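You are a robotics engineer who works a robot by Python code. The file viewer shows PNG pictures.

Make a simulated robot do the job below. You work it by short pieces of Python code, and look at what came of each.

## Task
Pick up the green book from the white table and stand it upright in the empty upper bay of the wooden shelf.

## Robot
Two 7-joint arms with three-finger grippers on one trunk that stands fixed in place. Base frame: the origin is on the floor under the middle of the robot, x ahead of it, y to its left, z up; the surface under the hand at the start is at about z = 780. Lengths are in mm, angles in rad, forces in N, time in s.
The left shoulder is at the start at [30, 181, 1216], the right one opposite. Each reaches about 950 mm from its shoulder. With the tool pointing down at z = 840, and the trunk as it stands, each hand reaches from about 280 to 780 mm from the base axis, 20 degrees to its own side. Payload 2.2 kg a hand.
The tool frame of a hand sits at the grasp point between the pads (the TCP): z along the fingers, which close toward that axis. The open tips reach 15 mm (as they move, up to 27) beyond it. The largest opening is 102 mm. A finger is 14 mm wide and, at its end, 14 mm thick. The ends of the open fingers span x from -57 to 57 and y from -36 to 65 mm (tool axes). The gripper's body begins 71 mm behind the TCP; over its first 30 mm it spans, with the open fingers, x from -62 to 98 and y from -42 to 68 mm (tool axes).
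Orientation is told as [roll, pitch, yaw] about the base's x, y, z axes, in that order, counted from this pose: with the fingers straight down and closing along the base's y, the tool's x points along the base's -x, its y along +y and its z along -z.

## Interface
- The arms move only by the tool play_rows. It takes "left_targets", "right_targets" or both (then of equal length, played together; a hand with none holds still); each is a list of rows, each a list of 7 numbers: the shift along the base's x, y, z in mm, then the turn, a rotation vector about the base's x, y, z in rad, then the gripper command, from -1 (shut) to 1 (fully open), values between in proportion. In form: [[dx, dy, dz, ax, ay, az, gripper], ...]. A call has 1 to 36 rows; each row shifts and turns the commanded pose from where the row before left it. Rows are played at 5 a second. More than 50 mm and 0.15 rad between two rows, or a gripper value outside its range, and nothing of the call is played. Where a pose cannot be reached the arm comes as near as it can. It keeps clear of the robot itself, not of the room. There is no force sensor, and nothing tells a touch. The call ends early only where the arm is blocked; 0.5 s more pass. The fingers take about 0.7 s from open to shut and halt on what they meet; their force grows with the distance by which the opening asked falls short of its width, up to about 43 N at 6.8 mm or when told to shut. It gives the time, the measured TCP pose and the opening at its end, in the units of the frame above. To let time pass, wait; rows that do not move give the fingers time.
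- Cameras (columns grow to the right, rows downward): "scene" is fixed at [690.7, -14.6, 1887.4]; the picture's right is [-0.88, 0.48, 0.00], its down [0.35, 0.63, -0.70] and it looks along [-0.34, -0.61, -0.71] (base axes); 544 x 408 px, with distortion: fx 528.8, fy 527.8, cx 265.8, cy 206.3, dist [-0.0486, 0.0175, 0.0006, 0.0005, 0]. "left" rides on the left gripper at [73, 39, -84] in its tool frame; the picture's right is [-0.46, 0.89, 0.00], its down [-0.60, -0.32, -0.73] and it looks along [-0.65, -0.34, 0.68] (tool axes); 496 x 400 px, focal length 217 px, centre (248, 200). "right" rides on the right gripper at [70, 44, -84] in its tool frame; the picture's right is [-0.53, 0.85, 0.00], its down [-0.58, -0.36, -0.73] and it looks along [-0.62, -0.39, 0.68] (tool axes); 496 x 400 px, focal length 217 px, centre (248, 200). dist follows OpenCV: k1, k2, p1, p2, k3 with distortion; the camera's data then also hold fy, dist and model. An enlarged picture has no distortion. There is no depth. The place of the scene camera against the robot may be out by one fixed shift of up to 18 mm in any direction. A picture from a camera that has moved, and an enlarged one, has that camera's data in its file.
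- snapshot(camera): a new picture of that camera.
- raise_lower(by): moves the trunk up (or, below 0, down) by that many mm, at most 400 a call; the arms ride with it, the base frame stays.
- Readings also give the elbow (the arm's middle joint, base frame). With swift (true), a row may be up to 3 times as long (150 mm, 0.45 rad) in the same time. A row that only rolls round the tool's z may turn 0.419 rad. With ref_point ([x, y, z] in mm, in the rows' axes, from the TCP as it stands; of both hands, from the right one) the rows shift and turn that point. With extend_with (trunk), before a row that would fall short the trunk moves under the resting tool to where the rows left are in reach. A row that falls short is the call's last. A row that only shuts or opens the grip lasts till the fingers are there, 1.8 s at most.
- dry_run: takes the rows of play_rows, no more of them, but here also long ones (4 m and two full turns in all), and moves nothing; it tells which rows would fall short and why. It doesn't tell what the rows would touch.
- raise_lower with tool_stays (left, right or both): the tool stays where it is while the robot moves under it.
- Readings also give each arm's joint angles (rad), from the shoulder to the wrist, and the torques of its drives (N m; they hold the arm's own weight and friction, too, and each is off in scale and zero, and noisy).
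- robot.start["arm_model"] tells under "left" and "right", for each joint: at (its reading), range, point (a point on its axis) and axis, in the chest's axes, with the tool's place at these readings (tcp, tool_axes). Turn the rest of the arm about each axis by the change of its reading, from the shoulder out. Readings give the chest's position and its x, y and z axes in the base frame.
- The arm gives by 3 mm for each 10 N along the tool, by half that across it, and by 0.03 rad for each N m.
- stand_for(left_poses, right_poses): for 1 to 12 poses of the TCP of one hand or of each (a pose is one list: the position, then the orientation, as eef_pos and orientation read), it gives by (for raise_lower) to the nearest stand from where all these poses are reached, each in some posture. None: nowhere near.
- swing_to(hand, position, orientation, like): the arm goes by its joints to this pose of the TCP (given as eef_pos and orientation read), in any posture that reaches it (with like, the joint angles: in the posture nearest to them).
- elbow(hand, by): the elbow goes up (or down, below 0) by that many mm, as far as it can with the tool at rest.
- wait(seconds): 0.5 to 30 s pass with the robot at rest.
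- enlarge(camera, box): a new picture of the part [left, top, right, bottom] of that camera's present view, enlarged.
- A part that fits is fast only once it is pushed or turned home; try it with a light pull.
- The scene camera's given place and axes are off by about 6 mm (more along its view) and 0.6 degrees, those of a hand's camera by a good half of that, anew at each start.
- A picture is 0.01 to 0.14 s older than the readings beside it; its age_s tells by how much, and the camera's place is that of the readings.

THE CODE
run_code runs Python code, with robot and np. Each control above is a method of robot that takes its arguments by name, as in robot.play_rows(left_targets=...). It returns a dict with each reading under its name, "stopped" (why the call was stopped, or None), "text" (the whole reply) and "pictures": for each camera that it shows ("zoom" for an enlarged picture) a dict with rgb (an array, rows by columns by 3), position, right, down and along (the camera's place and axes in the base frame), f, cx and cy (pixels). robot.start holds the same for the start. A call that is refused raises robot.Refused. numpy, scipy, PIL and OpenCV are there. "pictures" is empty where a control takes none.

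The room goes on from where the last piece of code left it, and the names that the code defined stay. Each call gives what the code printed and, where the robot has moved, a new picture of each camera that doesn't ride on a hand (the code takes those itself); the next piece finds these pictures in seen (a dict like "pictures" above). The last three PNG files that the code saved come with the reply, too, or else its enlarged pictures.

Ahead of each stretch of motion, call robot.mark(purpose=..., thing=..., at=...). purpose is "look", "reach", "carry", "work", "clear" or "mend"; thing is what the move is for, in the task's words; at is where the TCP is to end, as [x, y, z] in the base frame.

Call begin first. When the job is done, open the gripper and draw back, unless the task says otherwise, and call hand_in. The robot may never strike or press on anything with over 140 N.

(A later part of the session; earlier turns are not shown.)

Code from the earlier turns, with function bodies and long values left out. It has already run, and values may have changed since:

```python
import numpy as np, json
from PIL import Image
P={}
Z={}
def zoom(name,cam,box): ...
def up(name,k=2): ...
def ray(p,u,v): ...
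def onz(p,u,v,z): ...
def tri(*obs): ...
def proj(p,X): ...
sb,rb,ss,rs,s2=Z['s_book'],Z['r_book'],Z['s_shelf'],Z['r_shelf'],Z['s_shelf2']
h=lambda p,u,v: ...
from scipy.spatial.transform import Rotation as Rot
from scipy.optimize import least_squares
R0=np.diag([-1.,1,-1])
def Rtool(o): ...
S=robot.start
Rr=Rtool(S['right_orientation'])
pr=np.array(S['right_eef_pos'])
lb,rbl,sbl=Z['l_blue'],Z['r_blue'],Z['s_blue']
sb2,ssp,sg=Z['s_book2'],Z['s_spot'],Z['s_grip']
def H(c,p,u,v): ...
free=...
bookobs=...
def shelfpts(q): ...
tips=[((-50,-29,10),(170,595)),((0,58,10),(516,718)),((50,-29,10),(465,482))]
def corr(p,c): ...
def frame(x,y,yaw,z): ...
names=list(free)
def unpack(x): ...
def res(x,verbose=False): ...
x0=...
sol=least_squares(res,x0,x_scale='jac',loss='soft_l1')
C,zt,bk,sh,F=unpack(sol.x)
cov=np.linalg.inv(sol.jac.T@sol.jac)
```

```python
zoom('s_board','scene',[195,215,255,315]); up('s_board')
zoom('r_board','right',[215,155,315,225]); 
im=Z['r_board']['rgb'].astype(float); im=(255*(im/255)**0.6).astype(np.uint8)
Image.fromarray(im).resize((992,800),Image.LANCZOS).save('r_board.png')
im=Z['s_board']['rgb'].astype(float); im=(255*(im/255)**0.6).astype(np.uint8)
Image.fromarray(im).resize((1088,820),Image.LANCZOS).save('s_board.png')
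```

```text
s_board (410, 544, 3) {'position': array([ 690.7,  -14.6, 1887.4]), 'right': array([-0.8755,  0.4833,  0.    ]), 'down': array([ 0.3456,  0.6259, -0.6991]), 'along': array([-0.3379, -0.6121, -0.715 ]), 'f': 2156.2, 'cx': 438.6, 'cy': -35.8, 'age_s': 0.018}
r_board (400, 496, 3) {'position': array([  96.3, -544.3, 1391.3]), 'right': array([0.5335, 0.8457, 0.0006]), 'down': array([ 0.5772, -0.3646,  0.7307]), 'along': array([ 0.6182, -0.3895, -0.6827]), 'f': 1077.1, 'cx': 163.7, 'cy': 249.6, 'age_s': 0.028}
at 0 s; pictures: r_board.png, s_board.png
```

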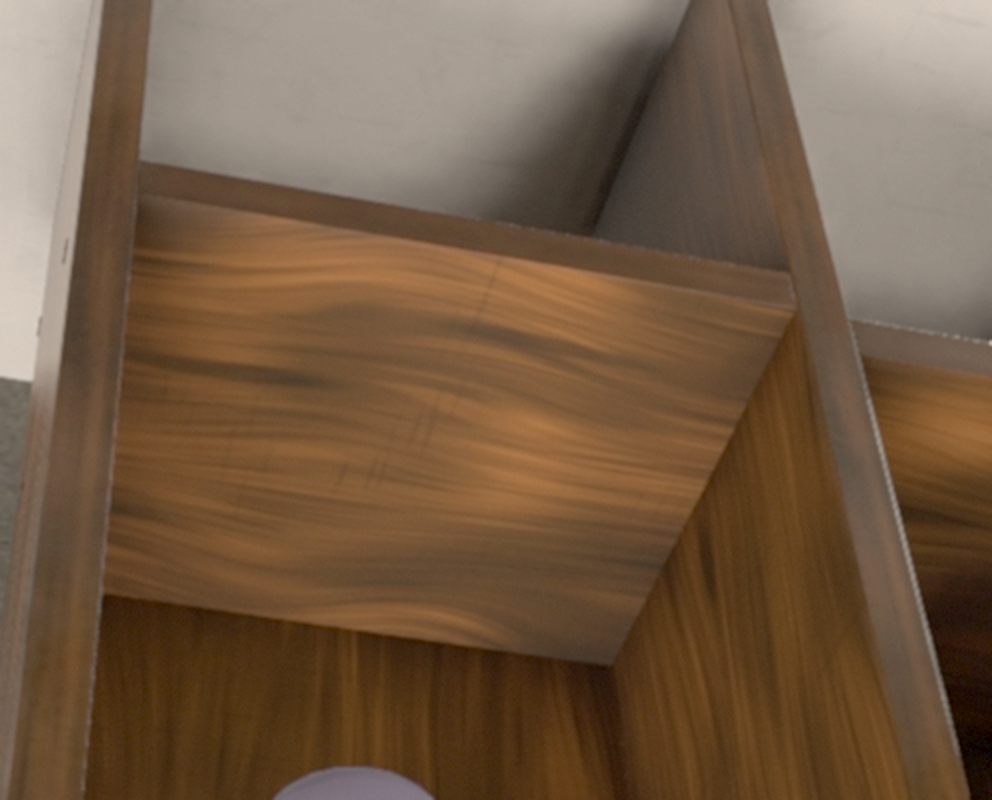

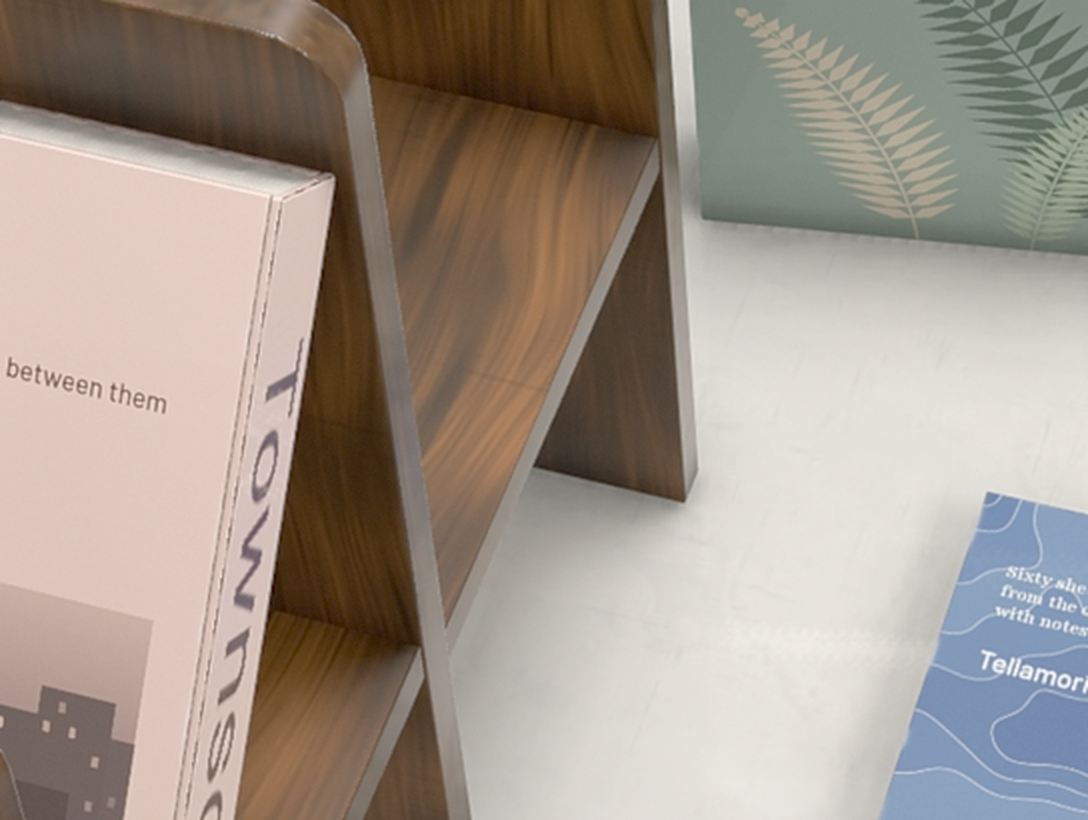

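```python
sbo,rbo=Z['s_board'],Z['r_board']
def shelfpts(q):
    Wb,t,Din,zb,Ht,tb=q
    return [
((0,0,0),[H('s',sbl,182,70),H('r',rbl,49,760),H('r',rs,293,52),H('s',sbo,684,502)]),
((0,-t,0),[H('s',sbo,698,470),H('r',rbl,19,755)]),
((0,Wb+t,0),[H('s',sbl,24,467),H('r',rs,542,103),H('l',lb,346,721)]),
((0,Wb,0),[H('s',sbl,37,440),H('r',rs,526,101),H('l',lb,314,712)]),
((0,2*Wb+2*t,0),[H('r',rs,770,151)]),
((0,0,zb),[H('s',sbo,657,139),H('r',rbo,138,195)]),
((0,Wb,zb),[H('r',rbo,796,309)]),
((Din,Wb,zb),[H('r',rbo,613,666)]),
((Din+tb,-t,Ht),[H('s',ss,484,81),H('r',rs,182,719)]),
((Din,0,Ht),[H('s',ss,489,102)]),
((Din,Wb,Ht),[H('s',ss,304,383)]),
((Din,Wb+t,Ht),[H('s',ss,291,405)]),
((Din+tb,2*Wb+2*t,Ht),[H('s',s2,102,254)]),
]
sol=least_squares(res,sol.x,x_scale='jac',loss='soft_l1')
C,zt,bk,sh,F=unpack(sol.x); res(sol.x,True)
print(C);print('table',zt);print('book',bk);print('shelf',sh)
fb=frame(*bk[:3],zt); fs=frame(*sh[:3],zt)
def Rgrasp(yaw,th,flip=False):
    # tool z leans along the book's depth direction by th
    R=Rot.from_euler('z',yaw).as_matrix()@Rot.from_euler('y',-th).as_matrix()@R0
    return R
def eul(R): return Rot.from_matrix(R@R0.T).as_euler('xyz')
def mkrow(p0,Ra,p1,Rb,g): return list(np.array(p1)-p0)+list(Rot.from_matrix(Rb@Ra.T).as_rotvec())+[g]
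for thd in [20,35,45,60]:
    th=np.radians(thd)
    Rg=Rgrasp(bk[2],th); Rp=Rgrasp(sh[2],th)
    g=fb(50,-9.5,bk[5]-38); pre=g-Rg[:,2]*100
    pl=fs(52,90-9.5,sh[6]+bk[5]-38)
    front=fs(52-175,90-9.5,sh[6]+bk[5]-38+20)
    upp=g+[0,0,200]
    rows=[mkrow(pr,Rr,pre,Rg,1),mkrow(pre,Rg,g,Rg,1),mkrow(g,Rg,upp,Rg,1),mkrow(upp,Rg,front,Rp,1),mkrow(front,Rp,pl+[0,0,20],Rp,1),mkrow(pl+[0,0,20],Rp,pl,Rp,1)]
    print(thd,Rg[:,2].round(2),g.round(),pl.round(),front.round())
    print(robot.dry_run(right_targets=rows)['text'])
```

```text
G l [-0.   1.6]
('shelf', array([  0., 179.,   0.])) s [-0.6 -1.3]
('shelf', array([155., 192., 421.])) s [-1.9  1. ]
{'s': array([ 2.3268,  2.2348, 20.4203,  0.007 , -0.0141,  0.0072]), 'r': array([ 0.6116, -0.3783, -0.553 ,  0.0037, -0.0004,  0.0049]), 'l': array([ 2.5284, -1.3761, -1.3685,  0.0005, -0.0032, -0.0004])}
table 781.5110395789211
book [ 171.1623 -798.5232   -0.6264  151.6396   43.2381  257.4961]
shelf [ 365.4537 -767.3365   -0.783   178.9343   13.5007  155.3718  178.6294
  421.2237    8.6383]
20 [ 0.28 -0.2  -0.94] [ 206. -836. 1001.] [ 459. -747. 1180.] [ 335. -624. 1200.]
every row is in reach
35 [ 0.46 -0.34 -0.82] [ 206. -836. 1001.] [ 459. -747. 1180.] [ 335. -624. 1200.]
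every row is in reach
45 [ 0.57 -0.41 -0.71] [ 206. -836. 1001.] [ 459. -747. 1180.] [ 335. -624. 1200.]
every row is in reach
60 [ 0.7  -0.51 -0.5 ] [ 206. -836. 1001.] [ 459. -747. 1180.] [ 335. -624. 1200.]
every row is in reach
at 0 s; pictures: scene
```

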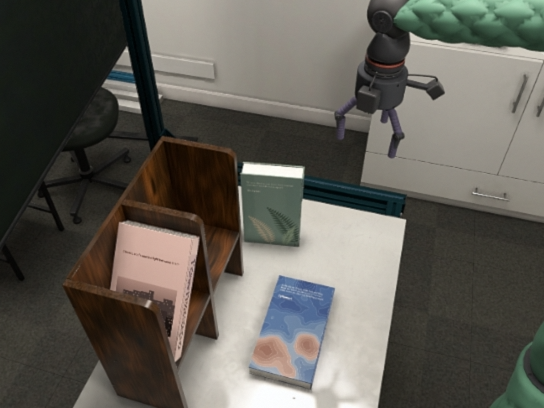

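```python
sgc=corr(sg,C['s'])
def ontool(p,u,v,n):
    o,d=ray(p,u/2,v/2); o=Rr.T@(o-pr); d=Rr.T@d; n=np.array(n,float)
    X=o-d*(o@n)/(d@n); return X.round(1), round(float(np.hypot(*X[:2])),1)
n2=(0.5,-0.866,0)
for nm,(u,v) in {'tip':(170,598),'distal top':(186,468),'knuckle':(160,452),'prox low':(170,428),'prox high':(262,343)}.items(): print(nm,ontool(sgc,u,v,n2))
for nm,(u,v) in {'tip':(516,720),'knuckle':(563,593),'prox low':(560,555),'prox high':(522,425)}.items(): print(nm,ontool(sgc,u,v,(1,0,0)))
rc=corr(P['right'],C['r'])
for nm,(u,v) in {'tip':(712,258),'distal top':(785,370),'knuckle':(835,375),'prox low':(850,430),'prox high':(770,660)}.items(): print('rc',nm,ontool(rc,u,v,(1,0,0)))
for nm,(u,v) in {'tip':(275,272),'distal top':(208,390),'knuckle':(160,400),'prox low':(140,450),'prox high':(225,670)}.items(): print('rc',nm,ontool(rc,u,v,(0.5,0.866,0)))
```

```text
tip (array([-49.2, -28.4,  11.1]), 56.8)
distal top (array([-48.9, -28.2, -32.5]), 56.5)
knuckle (array([-55.2, -31.9, -37.6]), 63.7)
prox low (array([-53.5, -30.9, -45.3]), 61.8)
prox high (array([-35.3, -20.4, -71.9]), 40.8)
tip (array([ 0. , 59.2,  9.7]), 59.2)
knuckle (array([  0. ,  66. , -37.2]), 66.0)
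prox low (array([  0. ,  62.3, -46.7]), 62.3)
prox high (array([  0. ,  40.5, -72.4]), 40.5)
rc tip (array([ 0. , 59.6,  7.2]), 59.6)
rc distal top (array([  0. ,  59.3, -30.5]), 59.3)
rc knuckle (array([  0. ,  64.8, -34.8]), 64.8)
rc prox low (array([  0.,  62., -45.]), 62.0)
rc prox high (array([  0. ,  40.4, -72.3]), 40.4)
rc tip (array([ 51.2, -29.6,   7.9]), 59.1)
rc distal top (array([ 50.1, -28.9, -30.9]), 57.8)
rc knuckle (array([ 54.7, -31.6, -35.6]), 63.1)
rc prox low (array([ 53.1, -30.7, -45.3]), 61.4)
rc prox high (array([ 33.8, -19.5, -72.5]), 39.0)
at 0 s; pictures: none, as the robot has not moved
```

```python
from scipy.interpolate import CubicSpline, PchipInterpolator
from PIL import ImageDraw
TH=np.radians(22); A_IN=70; D_IN=32; OFF=9.5
def path_rows(pts,Ra,Rb,g,n,rot_span=(0,1),ease=True):
    pts=np.array(pts,float); s=np.r_[0,np.cumsum(np.linalg.norm(np.diff(pts,axis=0),axis=1))]
    f=CubicSpline(s,pts,bc_type='natural') if len(pts)>2 else (lambda t: pts[0]+np.outer(t/s[-1],pts[1]-pts[0]))
    t=np.linspace(0,1,n+1); e=(0.5-0.5*np.cos(np.pi*t))*0.75+0.25*t if ease else t
    X=f(e*s[-1]); w=np.clip((e-rot_span[0])/(rot_span[1]-rot_span[0]),0,1)
    rv=Rot.from_matrix(Rb@Ra.T).as_rotvec()
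    rows=[[float(v) for v in np.r_[X[i+1]-X[i],rv*(w[i+1]-w[i]),g]] for i in range(n)]
    a=np.array(rows); print('max step',np.linalg.norm(a[:,:3],axis=1).max().round(1),np.linalg.norm(a[:,3:6],axis=1).max().round(3))
    return rows,X
def show(r):
    for k in ['stopped','time','right_eef_pos','right_orientation','right_grip_width','right_joint angles','right_joint torques','right_elbow','chest position']: print(k,r.get(k))
Rg=Rgrasp(bk[2],TH); Rp=Rgrasp(sh[2],TH)
g=fb(A_IN,-OFF,bk[5]-D_IN); pre=g-Rg[:,2]*100
pl=fs(A_IN+1,90-OFF,sh[6]+bk[5]-D_IN); front=fs(-115,40,sh[6]+bk[5]-D_IN+20)
chk=robot.dry_run(right_targets=[mkrow(pr,Rr,pre,Rg,1),mkrow(pre,Rg,g,Rg,1),mkrow(g,Rg,g+[0,0,150],Rg,1),mkrow(g+[0,0,150],Rg,front,Rp,1),mkrow(front,Rp,pl+[0,0,20],Rp,1),mkrow(pl+[0,0,20],Rp,pl,Rp,1),mkrow(pl,Rp,pl-Rp[:,2]*130,Rp,1)])['text']
print(chk,g,pre,pl,eul(Rg))
assert 'every row is in reach' in chk
rows,X=path_rows([pr,(pr+pre)/2+[-5,-20,25],pre],Rr,Rg,1,11)
robot.mark(purpose='reach',thing='green book',at=[float(v) for v in g])
r=robot.play_rows(right_targets=rows); show(r)
cmd_p,cmd_R=pre.copy(),Rg.copy()
p=robot.snapshot(camera='right')['pictures']['right']; P['r1']=p
Image.fromarray(p['rgb']).resize((992,800),Image.LANCZOS).save('r1.png')
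```

```text
every row is in reach [ 222.3026 -847.2565 1007.0071] [ 191.9543 -825.2954 1099.7255] [ 472.5638 -760.3596 1185.6365] [ 0.     -0.384  -0.6264]
max step 40.7 0.095
stopped None
time 3.6
right_eef_pos [190.1, -822.2, 1103.0]
right_orientation [0.0, -0.38, -0.624]
right_grip_width 99.8
right_joint angles [1.403, 0.257, 0.298, 1.189, 0.298, 0.801, -0.977]
right_joint torques [-1.15, -24.87, -17.14, -8.0, 0.44, -0.01, -0.02]
right_elbow [60.7, -456.3, 1455.7]
chest position [2.4, -3.2, 1214.3]
at 4 s; pictures: scene, r1.png
```

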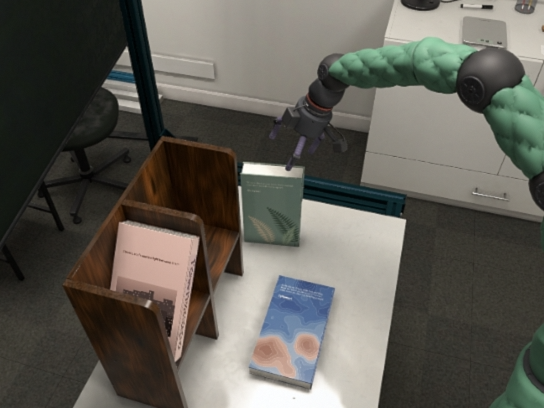

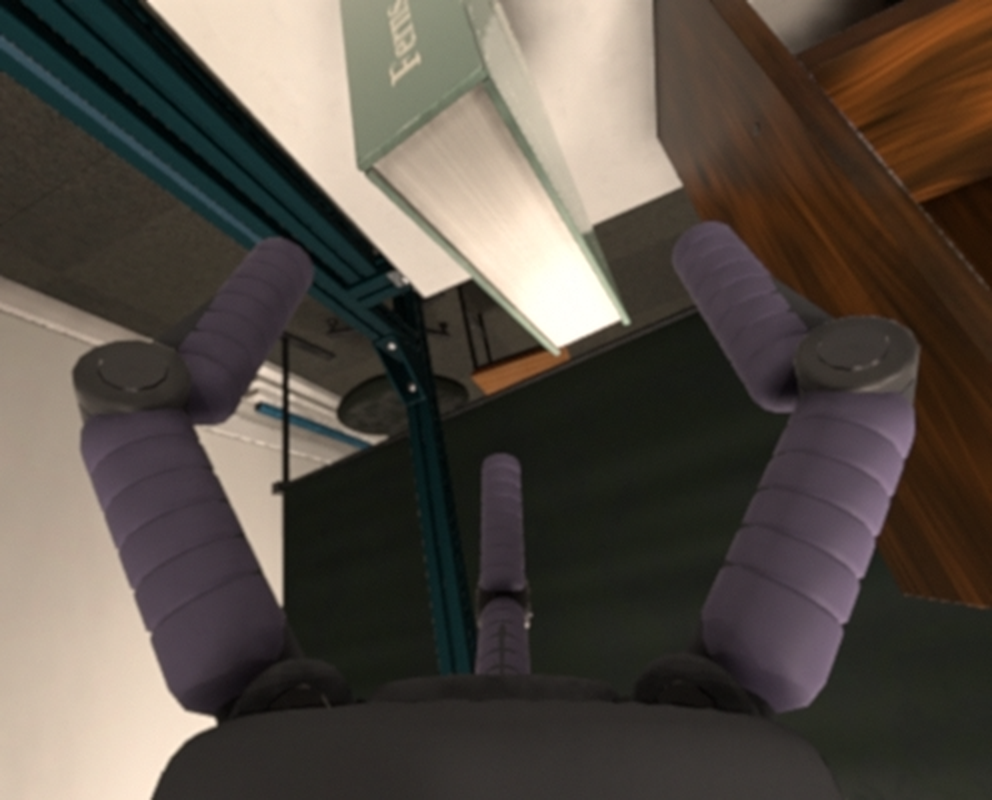

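```python
def camR(p): return np.c_[p['right'],p['down'],p['along']]
def corr_hand(p,c=None):
    c=C['r'] if c is None else c
    M=camR(p)@camR(P['right']).T
    return corr(p,np.r_[M@c[:3],M@c[3:]])
r2=robot.snapshot(camera='right'); show(r2)
z1=zoom('r1z','right',[165,20,345,190]); up('r1z')
for f_ in [(0,.5,1),(0,-.5,1),(1,.5,1),(1,-.5,1)]:
    print(f_,2*proj(corr_hand(z1),fb(f_[0]*bk[3],f_[1]*bk[4],bk[5])))
z2=zoom('s1z','scene',[235,90,355,200]); up('s1z')
pm=np.array(r2['right_eef_pos']); Rm=Rtool(r2['right_orientation'])
for t in [(-50,-29,10),(0,58,10),(50,-29,10)]: print(t,2*proj(corr(z2,C['s']),pm+Rm@np.array(t)))
```

```text
stopped None
time None
right_eef_pos None
right_orientation None
right_grip_width None
right_joint angles None
right_joint torques None
right_elbow None
chest position None
r1z (400, 496, 3) {'position': array([ 137.6, -729.8, 1156.2]), 'right': array([0.8961, 0.396 , 0.2006]), 'down': array([ 0.0001, -0.4521,  0.892 ]), 'along': array([ 0.4439, -0.7993, -0.4052]), 'f': 511.0, 'cx': 231.5, 'cy': 423.5, 'age_s': 0.043}
(0, 0.5, 1) [435.3591  78.8685]
(0, -0.5, 1) [138.1711 310.339 ]
(1, 0.5, 1) [773.7335 668.8257]
(1, -0.5, 1) [603.6241 745.1096]
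s1z (410, 544, 3) {'position': array([ 690.7,  -14.6, 1887.4]), 'right': array([-0.8755,  0.4833,  0.    ]), 'down': array([ 0.3456,  0.6259, -0.6991]), 'along': array([-0.3379, -0.6121, -0.715 ]), 'f': 1957.6, 'cx': 163.4, 'cy': 432.9, 'age_s': 0.033}
Traceback (most recent call last):
  File "code13", line 11, in <module>
    pm=np.array(r2['right_eef_pos']); Rm=Rtool(r2['right_orientation'])
                ~~^^^^^^^^^^^^^^^^^
KeyError: 'right_eef_pos'
at 4 s; pictures: r1z.png, s1z.png
```

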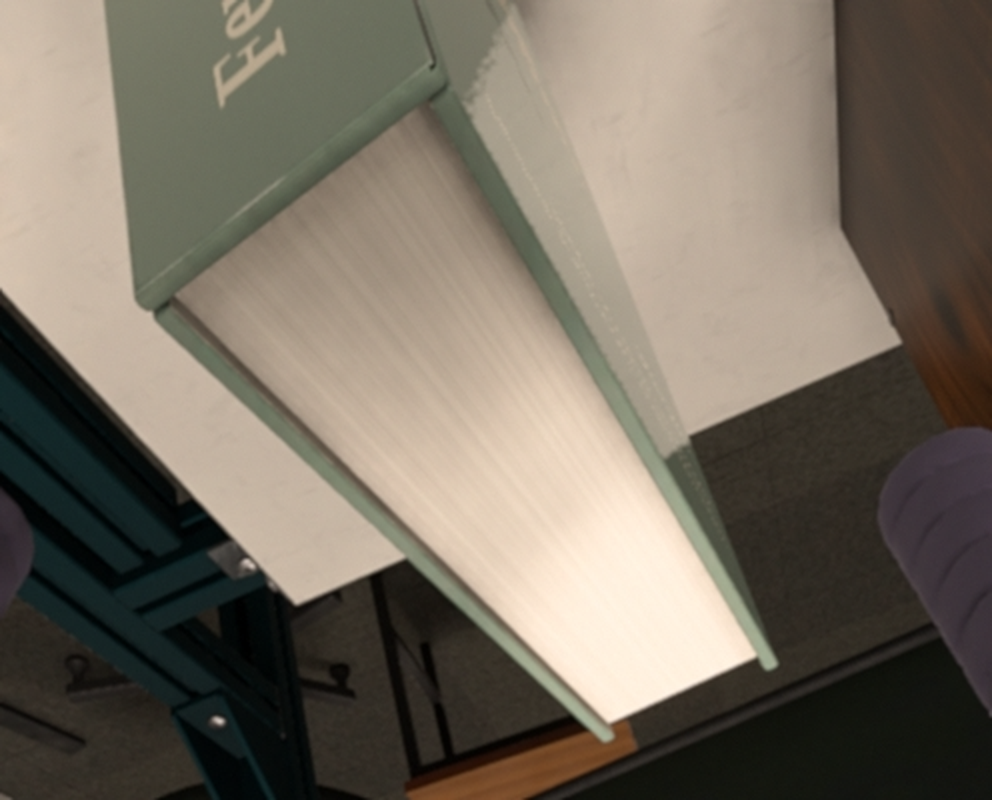

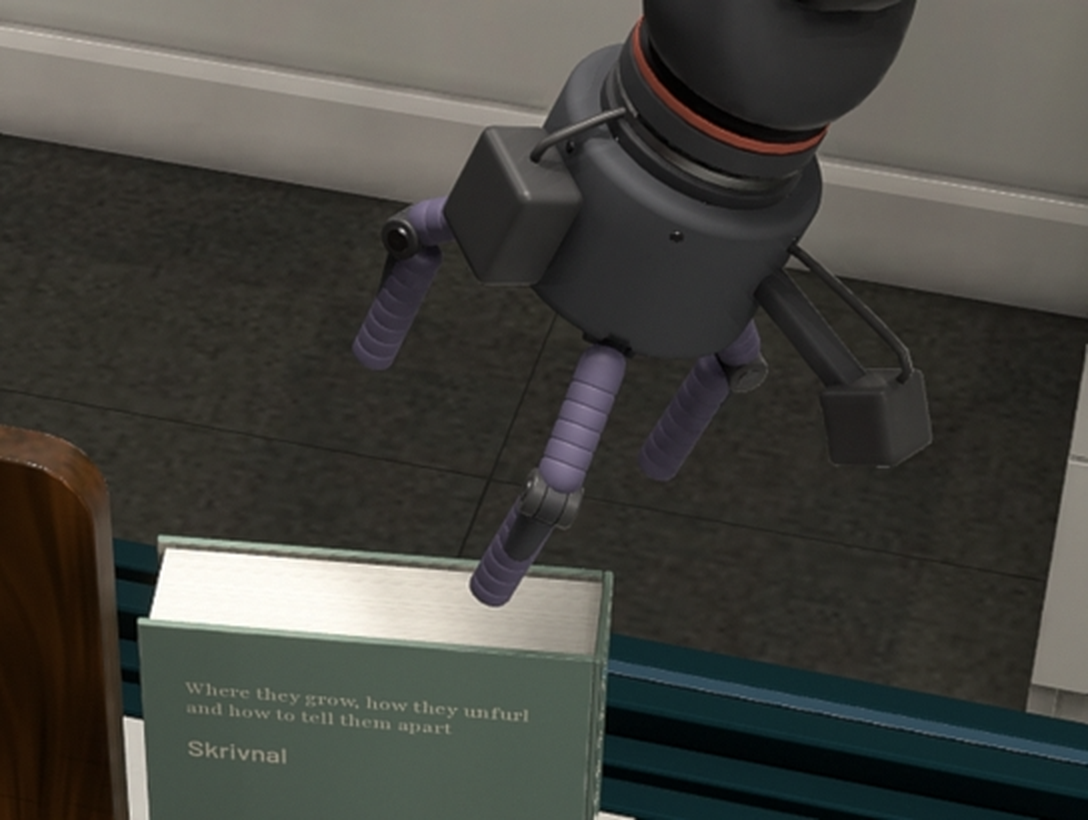

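```python
pm=np.array(r['right_eef_pos']); Rm=Rtool(r['right_orientation'])
for t in [(-50,-29,10),(0,58,10),(50,-29,10)]: print(t,2*proj(corr(z2,C['s']),pm+Rm@np.array(t)))
zc=corr_hand(z1)
cs=np.array([onz(zc,u/2,v/2,zt+bk[5]) for u,v in [(438,63),(134,300),(779,666),(607,744)]])
print(cs.round(1))
ub=np.array([np.cos(bk[2]),np.sin(bk[2]),0]); vb=np.array([-np.sin(bk[2]),np.cos(bk[2]),0])
print(np.c_[(cs-fb(0,0,0))@ub,(cs-fb(0,0,0))@vb].round(1))
dv=float(((cs-fb(0,0,0))@vb).mean()); print('dv',dv)
g2=g+vb*dv*0.7
rows,X=path_rows([pm,g2],Rm,Rg,1,6)
r=robot.play_rows(right_targets=rows); show(r); print('target',g2,eul(Rg))
p=robot.snapshot(camera='right')['pictures']['right']; P['r2']=p
Image.fromarray(p['rgb']).resize((992,800),Image.LANCZOS).save('r2.png')
z3=zoom('s2z','scene',[215,110,375,260]); up('s2z')
```

```text
(-50, -29, 10) [379.1291 349.4919]
(0, 58, 10) [495.6695 585.3198]
(50, -29, 10) [662.3409 459.7419]
[[ 183.5 -779.5 1039. ]
 [ 157.8 -814.8 1039. ]
 [ 307.3 -868.7 1039. ]
 [ 282.  -904.4 1039. ]]
[[ -1.1  22.6]
 [ -1.3 -21. ]
 [151.4  22.9]
 [151.8 -20.8]]
dv 0.9399549330868604
max step 23.9 0.001
stopped None
time 5.3
right_eef_pos [223.2, -848.6, 1005.6]
right_orientation [-0.002, -0.388, -0.63]
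right_grip_width 99.8
right_joint angles [1.365, 0.464, 0.318, 1.065, 0.311, 0.682, -0.972]
right_joint torques [-2.41, -26.57, -17.06, -7.74, 0.45, -0.19, -0.04]
right_elbow [80.6, -497.8, 1391.9]
chest position [2.5, -3.5, 1214.3]
target [ 222.6883 -846.7234 1007.0071] [ 0.     -0.384  -0.6264]
s2z (410, 544, 3) {'position': array([ 690.7,  -14.6, 1887.4]), 'right': array([-0.8755,  0.4833,  0.    ]), 'down': array([ 0.3456,  0.6259, -0.6991]), 'along': array([-0.3379, -0.6121, -0.715 ]), 'f': 1437.0, 'cx': 192.3, 'cy': 263.0, 'age_s': 0.021}
at 5 s; pictures: scene, r2.png, s2z.png
```

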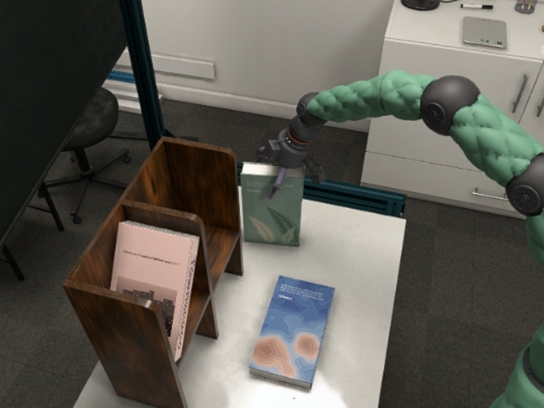

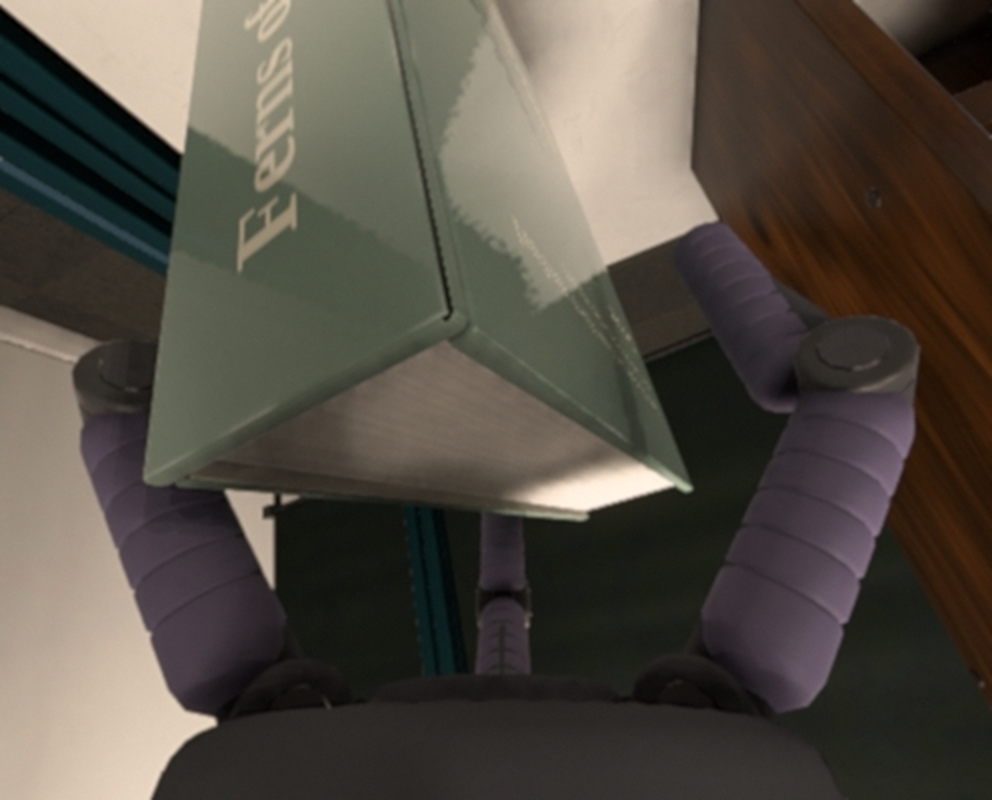

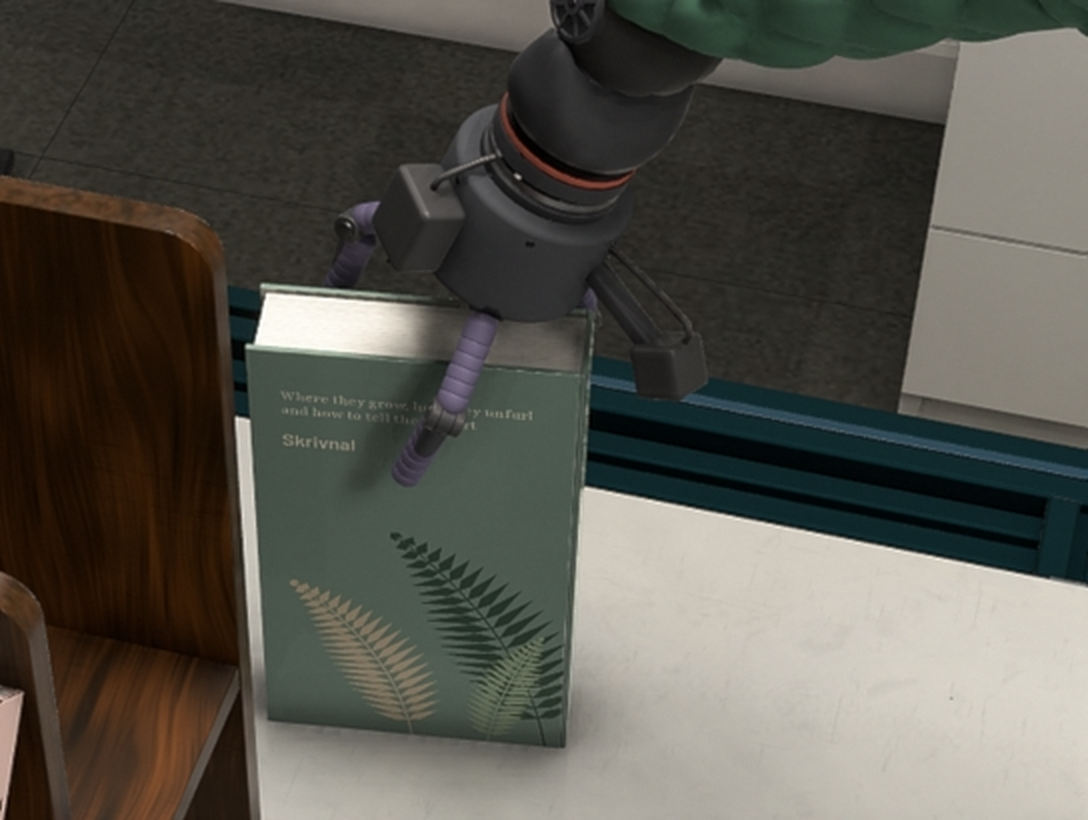

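```python
r_before=r
r=robot.play_rows(right_targets=[[0,0,0,0,0,0,-1]]); show(r)
r_grip=r
p=robot.snapshot(camera='right')['pictures']['right']; P['r3']=p
Image.fromarray(p['rgb']).resize((992,800),Image.LANCZOS).save('r3.png')
z4=zoom('s3z','scene',[215,110,375,260]); up('s3z')
```

```text
stopped None
time 6.7
right_eef_pos [223.2, -849.1, 1005.3]
right_orientation [0.003, -0.386, -0.631]
right_grip_width 59.8
right_joint angles [1.363, 0.471, 0.314, 1.056, 0.305, 0.693, -0.965]
right_joint torques [-2.64, -26.15, -17.79, -8.06, 0.38, -0.2, 0.02]
right_elbow [79.8, -498.7, 1389.7]
chest position [2.4, -3.3, 1214.3]
s3z (410, 544, 3) {'position': array([ 690.7,  -14.6, 1887.4]), 'right': array([-0.8755,  0.4833,  0.    ]), 'down': array([ 0.3456,  0.6259, -0.6991]), 'along': array([-0.3379, -0.6121, -0.715 ]), 'f': 1437.0, 'cx': 192.3, 'cy': 263.0, 'age_s': 0.028}
at 7 s; pictures: scene, r3.png, s3z.png
```

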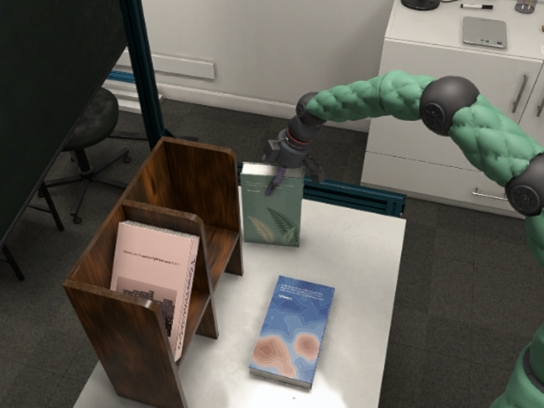

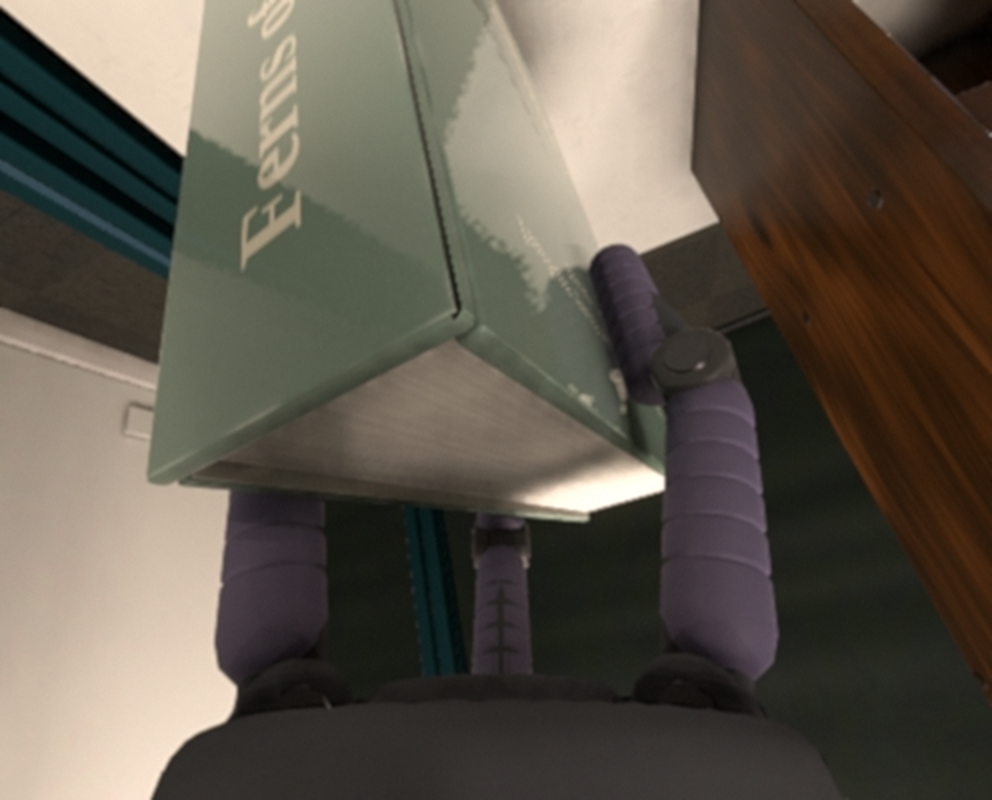

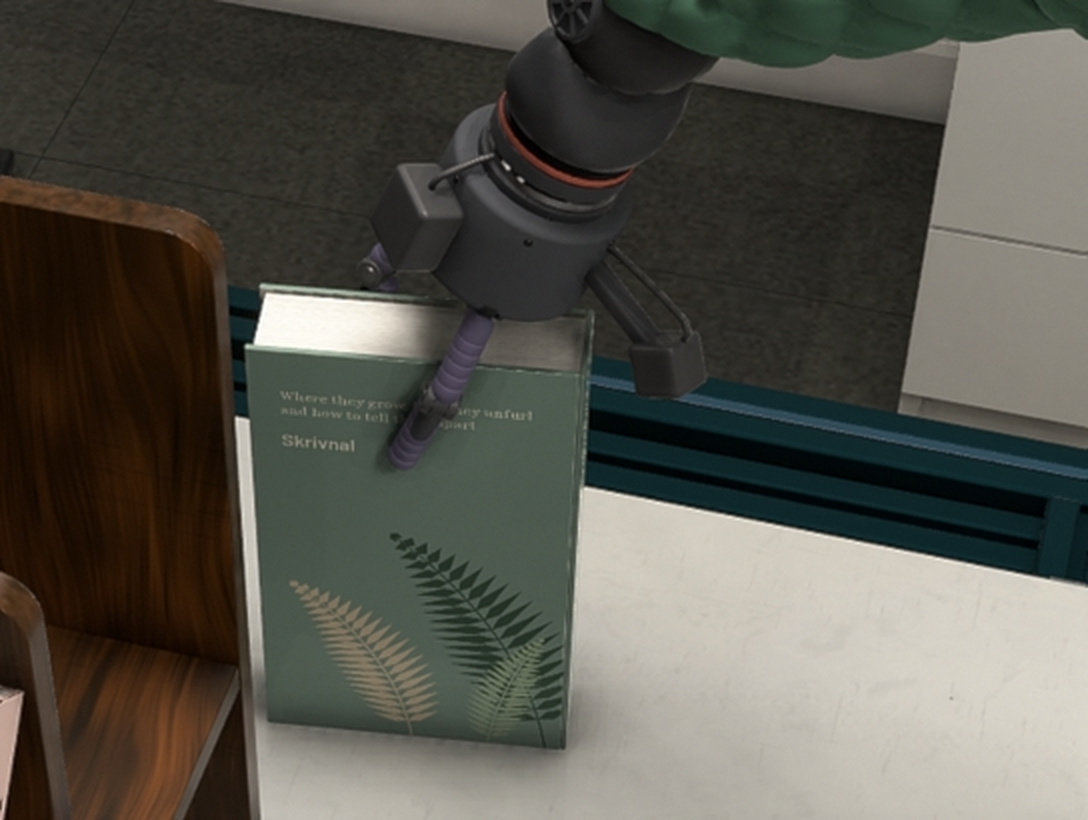

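```python
pg=np.array(r_grip['right_eef_pos']); Rgm=Rtool(r_grip['right_orientation'])
us=np.array([np.cos(sh[2]),np.sin(sh[2]),0]); vs=np.array([-np.sin(sh[2]),np.cos(sh[2]),0]); os_=fs(0,0,0)
def insh(X): d=np.array(X)-os_; return np.stack([d@us,d@vs,d[...,2]],-1)
# book corners in the tool frame at the grasp
BK={(a,b,c):Rgm.T@(fb(a*152.5-1,b*bk[4]+0.6,c*bk[5])-pg) for a in (0,1) for b in (-.5,.5) for c in (0,1)}
print(insh(pg))
robot.mark(purpose='carry',thing='green book',at=[float(v) for v in pl])
rows,X=path_rows([pg,pg+[0,0,40]-us*3],Rgm,Rgm,-1,4)
r=robot.play_rows(right_targets=rows); show(r)
def overlay(name,r,pic,k=2):
    pm=np.array(r['right_eef_pos']); Rm=Rtool(r['right_orientation'])
    im=Image.fromarray(pic['rgb']); im=im.resize((im.width*k,im.height*k),Image.LANCZOS); d=ImageDraw.Draw(im)
    for key,t in BK.items():
        u,v=k*proj(pic,pm+Rm@t); d.ellipse([u-3,v-3,u+3,v+3],outline='red'); print(key,round(u),round(v),insh(pm+Rm@t).round(1))
    im.save(name+'.png')
p=robot.snapshot(camera='right')['pictures']['right']; P['r4']=p
Image.fromarray(p['rgb']).resize((992,800),Image.LANCZOS).save('r4.png')
z5=zoom('s4z','scene',[215,110,375,260]); overlay('s4z',r,corr(z5,C['s']))
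```

```text
[ -43.1564 -158.3     223.789 ]
max step 13.1 0.0
stopped None
time 8.0
right_eef_pos [221.3, -846.4, 1045.8]
right_orientation [0.001, -0.384, -0.63]
right_grip_width 59.6
right_joint angles [1.36, 0.41, 0.297, 1.082, 0.281, 0.742, -0.934]
right_joint torques [-2.55, -28.7, -19.19, -9.3, 0.45, -0.17, -0.02]
right_elbow [76.2, -486.3, 1414.2]
chest position [2.6, -3.7, 1214.3]
s4z (410, 544, 3) {'position': array([ 690.7,  -14.6, 1887.4]), 'right': array([-0.8755,  0.4833,  0.    ]), 'down': array([ 0.3456,  0.6259, -0.6991]), 'along': array([-0.3379, -0.6121, -0.715 ]), 'f': 1437.0, 'cx': 192.3, 'cy': 263.0, 'age_s': 0.018}
(0, -0.5, 0) 584 632 [-117.1 -180.    40.7]
(0, -0.5, 1) 607 244 [-116.6 -179.4  298.2]
(0, 0.5, 0) 577 698 [-123.8 -137.3   40.6]
(0, 0.5, 1) 600 310 [-123.4 -136.7  298.1]
(1, -0.5, 0) 285 606 [  33.6 -156.2   40.4]
(1, -0.5, 1) 264 218 [  34.  -155.6  297.9]
(1, 0.5, 0) 272 670 [  26.8 -113.5   40.3]
(1, 0.5, 1) 248 282 [  27.3 -112.9  297.8]
at 8 s; pictures: scene, r4.png, s4z.png
```

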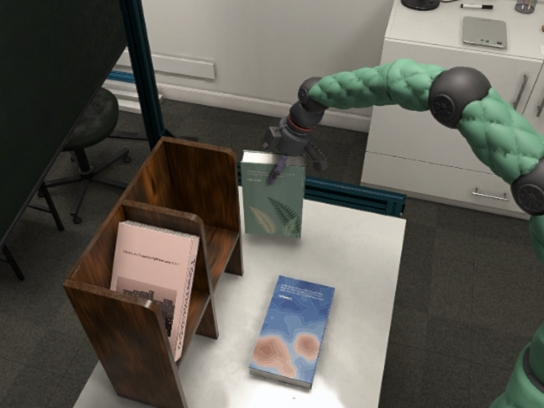

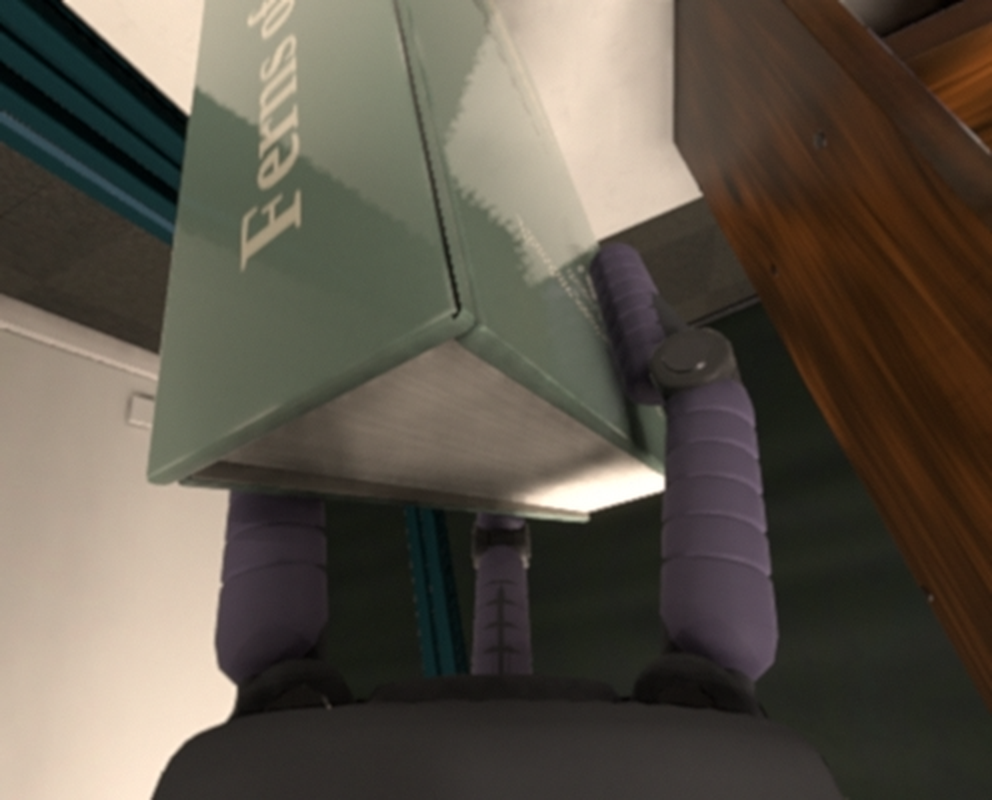

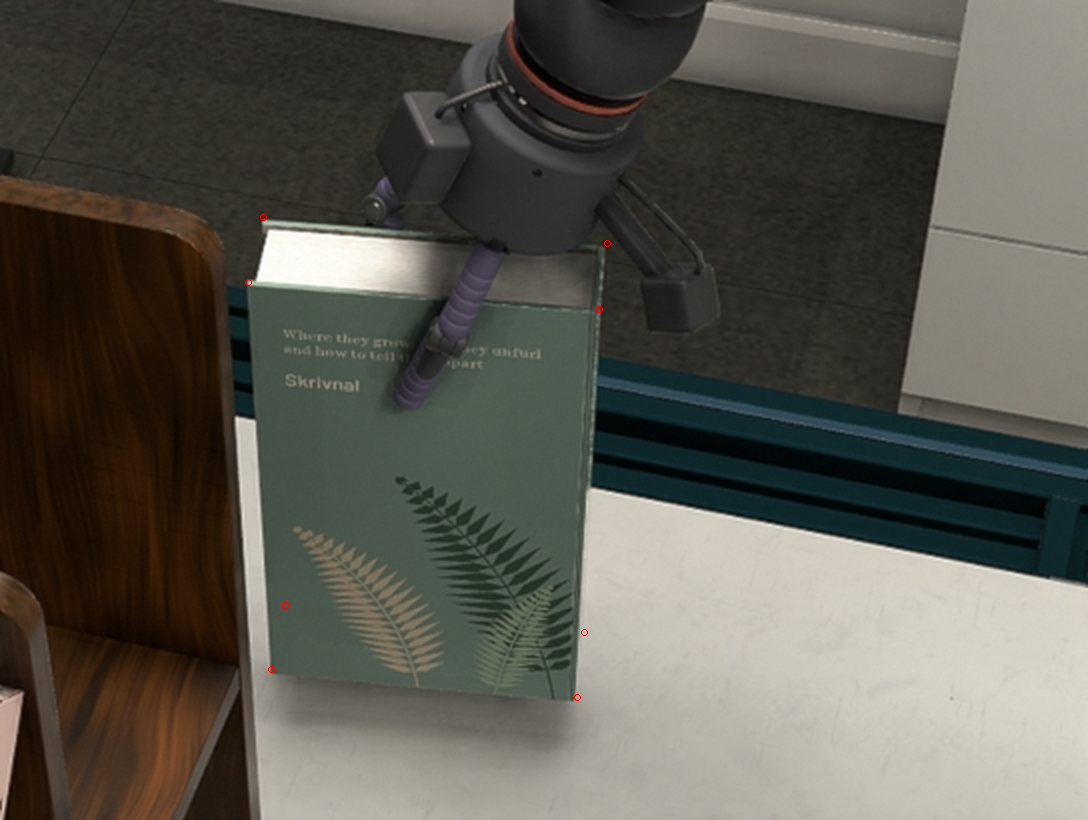

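```python
pm=np.array(r['right_eef_pos']); Rm=Rtool(r['right_orientation'])
Rplace=Rot.from_euler('z',sh[2]-bk[2]).as_matrix()@Rgm
zplace=insh(pg)[2]+sh[6]
ZC=zplace+22
wps=[pm,fs(-72,-148,330),fs(-112,-95,400),fs(-128,-15,ZC),fs(-120,50,ZC),fs(-95,78,ZC)]
rows,X=path_rows(wps,Rm,Rplace,-1,17,rot_span=(0,0.7))
print(insh(X).round())
chk=robot.dry_run(right_targets=rows)['text']; print(chk)
assert 'every row is in reach' in chk
r=robot.play_rows(right_targets=rows); show(r); print('target',wps[-1],eul(Rplace))
p=robot.snapshot(camera='right')['pictures']['right']; P['r5']=p
Image.fromarray(p['rgb']).resize((992,800),Image.LANCZOS).save('r5.png')
z6=zoom('s5z','scene',[130,110,350,310]); overlay('s5z',r,corr(z6,C['s']))
```

```text
max step 29.7 0.019
[[ -46. -158.  264.]
 [ -49. -157.  271.]
 [ -53. -156.  283.]
 [ -59. -155.  298.]
 [ -66. -152.  316.]
 [ -75. -146.  337.]
 [ -87. -135.  359.]
 [ -99. -119.  379.]
 [-110.  -99.  398.]
 [-119.  -74.  411.]
 [-125.  -46.  420.]
 [-128.  -17.  424.]
 [-129.   10.  425.]
 [-126.   34.  425.]
 [-119.   52.  424.]
 [-109.   64.  424.]
 [-101.   73.  424.]
 [ -95.   78.  424.]]
every row is in reach
stopped None
time 11.9
right_eef_pos [352.4, -642.6, 1205.9]
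right_orientation [0.0, -0.389, -0.787]
right_grip_width 0.2
right_joint angles [0.867, -0.138, 0.36, 1.543, -0.246, 0.724, -0.003]
right_joint torques [-3.32, -17.56, -14.89, -8.44, -0.04, -0.45, 0.0]
right_elbow [65.4, -344.4, 1538.9]
chest position [3.3, -2.4, 1215.4]
target [ 353.1367 -645.0365 1205.9294] [ 0.003  -0.386  -0.7876]
s5z (410, 544, 3) {'position': array([ 690.7,  -14.6, 1887.4]), 'right': array([-0.8755,  0.4833,  0.    ]), 'down': array([ 0.3456,  0.6259, -0.6991]), 'along': array([-0.3379, -0.6121, -0.715 ]), 'f': 1075.4, 'cx': 324.8, 'cy': 197.2, 'age_s': 0.037}
(0, -0.5, 0) 797 630 [-169.4   68.1  200.4]
(0, -0.5, 1) 822 283 [-170.2   68.8  457.9]
(0, 0.5, 0) 778 693 [-169.4  111.3  200.3]
(0, 0.5, 1) 799 348 [-170.1  112.   457.8]
(1, -0.5, 0) 529 568 [-16.9  68.  200.9]
(1, -0.5, 1) 502 220 [-17.7  68.7 458.4]
(1, 0.5, 0) 503 628 [-16.9 111.2 200.7]
(1, 0.5, 1) 471 282 [-17.6 111.9 458.2]
at 12 s; pictures: scene, r5.png, s5z.png
```

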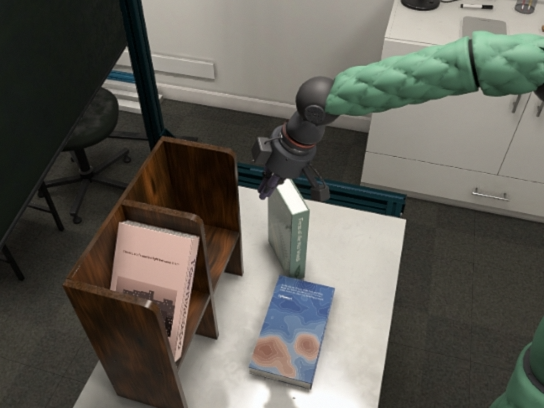

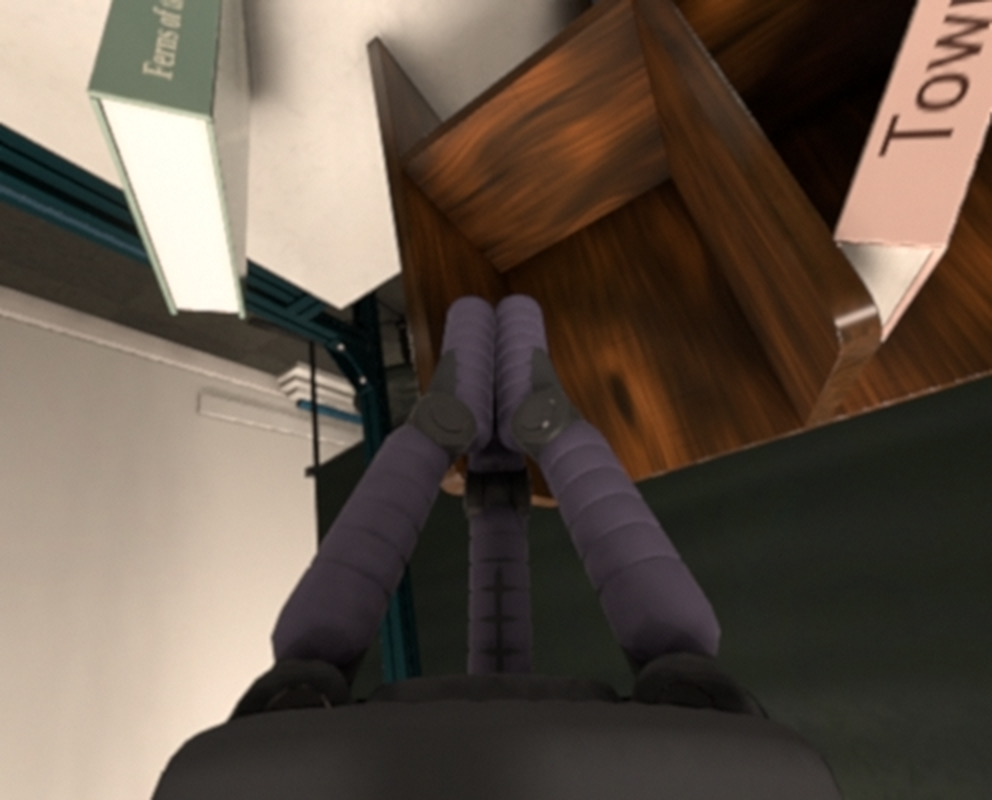

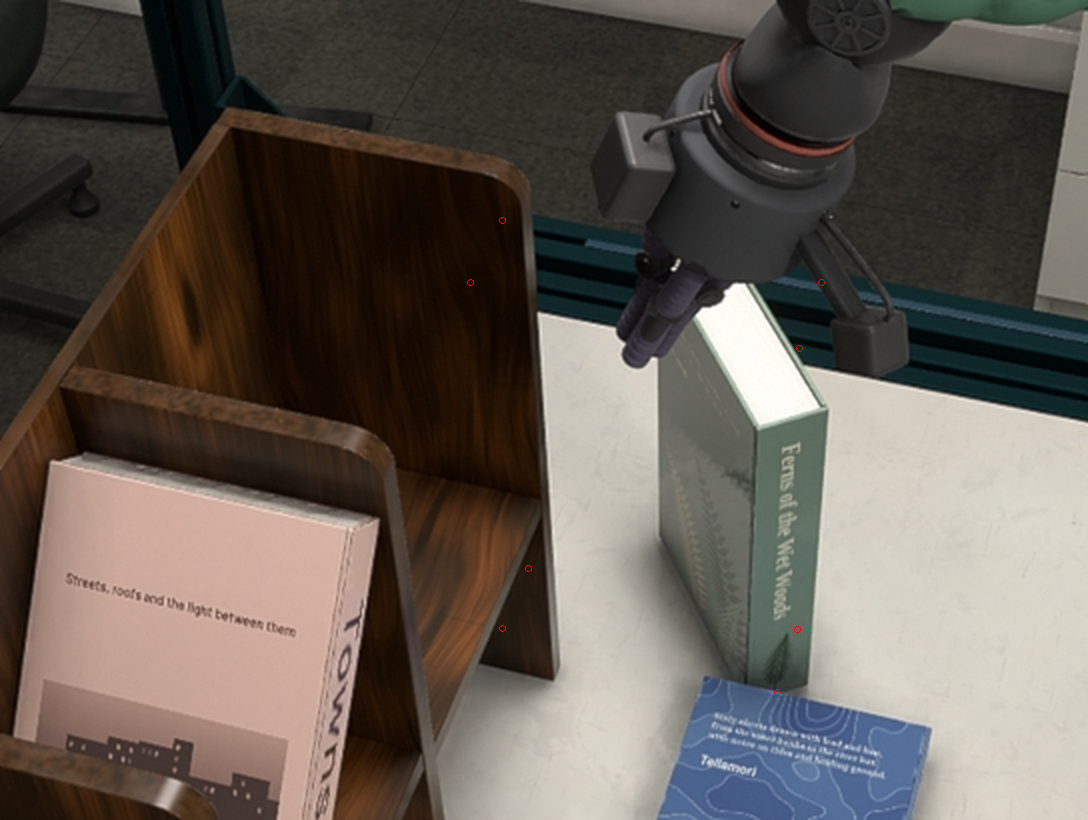

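```python
r_lost=r
print(r['text'])
za=zoom('s6z','scene',[245,165,345,300]); up('s6z')
zb_=zoom('r6z','right',[20,0,180,170]); up('r6z')
zc_=zoom('s_blue2','scene',[220,265,380,395]); up('s_blue2')
```

```text
time: 11.9
left_eef_pos: [569.1, -46.9, 1296.7]
left_orientation: [0.003, 0.002, 0.002]
left_grip_width: 100.0
left_joint angles: [-0.538, 0.792, -0.131, 1.131, -0.3, 1.536, 0.578]
left_joint torques: [-6.11, -26.31, -16.83, -7.11, -0.05, 0.28, -0.06]
left_elbow: [268.2, 136.2, 1503.6]
right_eef_pos: [352.4, -642.6, 1205.9]
right_orientation: [0.0, -0.389, -0.787]
right_grip_width: 0.2
right_joint angles: [0.867, -0.138, 0.36, 1.543, -0.246, 0.724, -0.003]
right_joint torques: [-3.32, -17.56, -14.89, -8.44, -0.04, -0.45, 0.0]
right_elbow: [65.4, -344.4, 1538.9]
right joints allow a turn about the tool's z of: [2.967, -2.967]
trunk travel left (down, up): [-300.0, 240.0]
chest position: [3.3, -2.4, 1215.4]
chest axes: [[1.0, 0.0, -0.0026], [0.0, 1.0, 0.0019], [0.0026, -0.0019, 1.0]]
s6z (410, 544, 3) {'position': array([ 690.7,  -14.6, 1887.4]), 'right': array([-0.8755,  0.4833,  0.    ]), 'down': array([ 0.3456,  0.6259, -0.6991]), 'along': array([-0.3379, -0.6121, -0.715 ]), 'f': 1598.6, 'cx': 183.4, 'cy': 125.2, 'age_s': 0.037}
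r6z (400, 496, 3) {'position': array([ 315.7, -543.5, 1259.9]), 'right': array([0.9474, 0.2467, 0.2038]), 'down': array([-0.0778, -0.4402,  0.8946]), 'along': array([ 0.3103, -0.8633, -0.3979]), 'f': 511.0, 'cx': 583.5, 'cy': 470.6, 'age_s': 0.014}
s_blue2 (410, 544, 3) {'position': array([ 690.7,  -14.6, 1887.4]), 'right': array([-0.8755,  0.4833,  0.    ]), 'down': array([ 0.3456,  0.6259, -0.6991]), 'along': array([-0.3379, -0.6121, -0.715 ]), 'f': 1646.8, 'cx': 164.6, 'cy': -183.4, 'age_s': 0.037}
at 12 s; pictures: s6z.png, r6z.png, s_blue2.png
```

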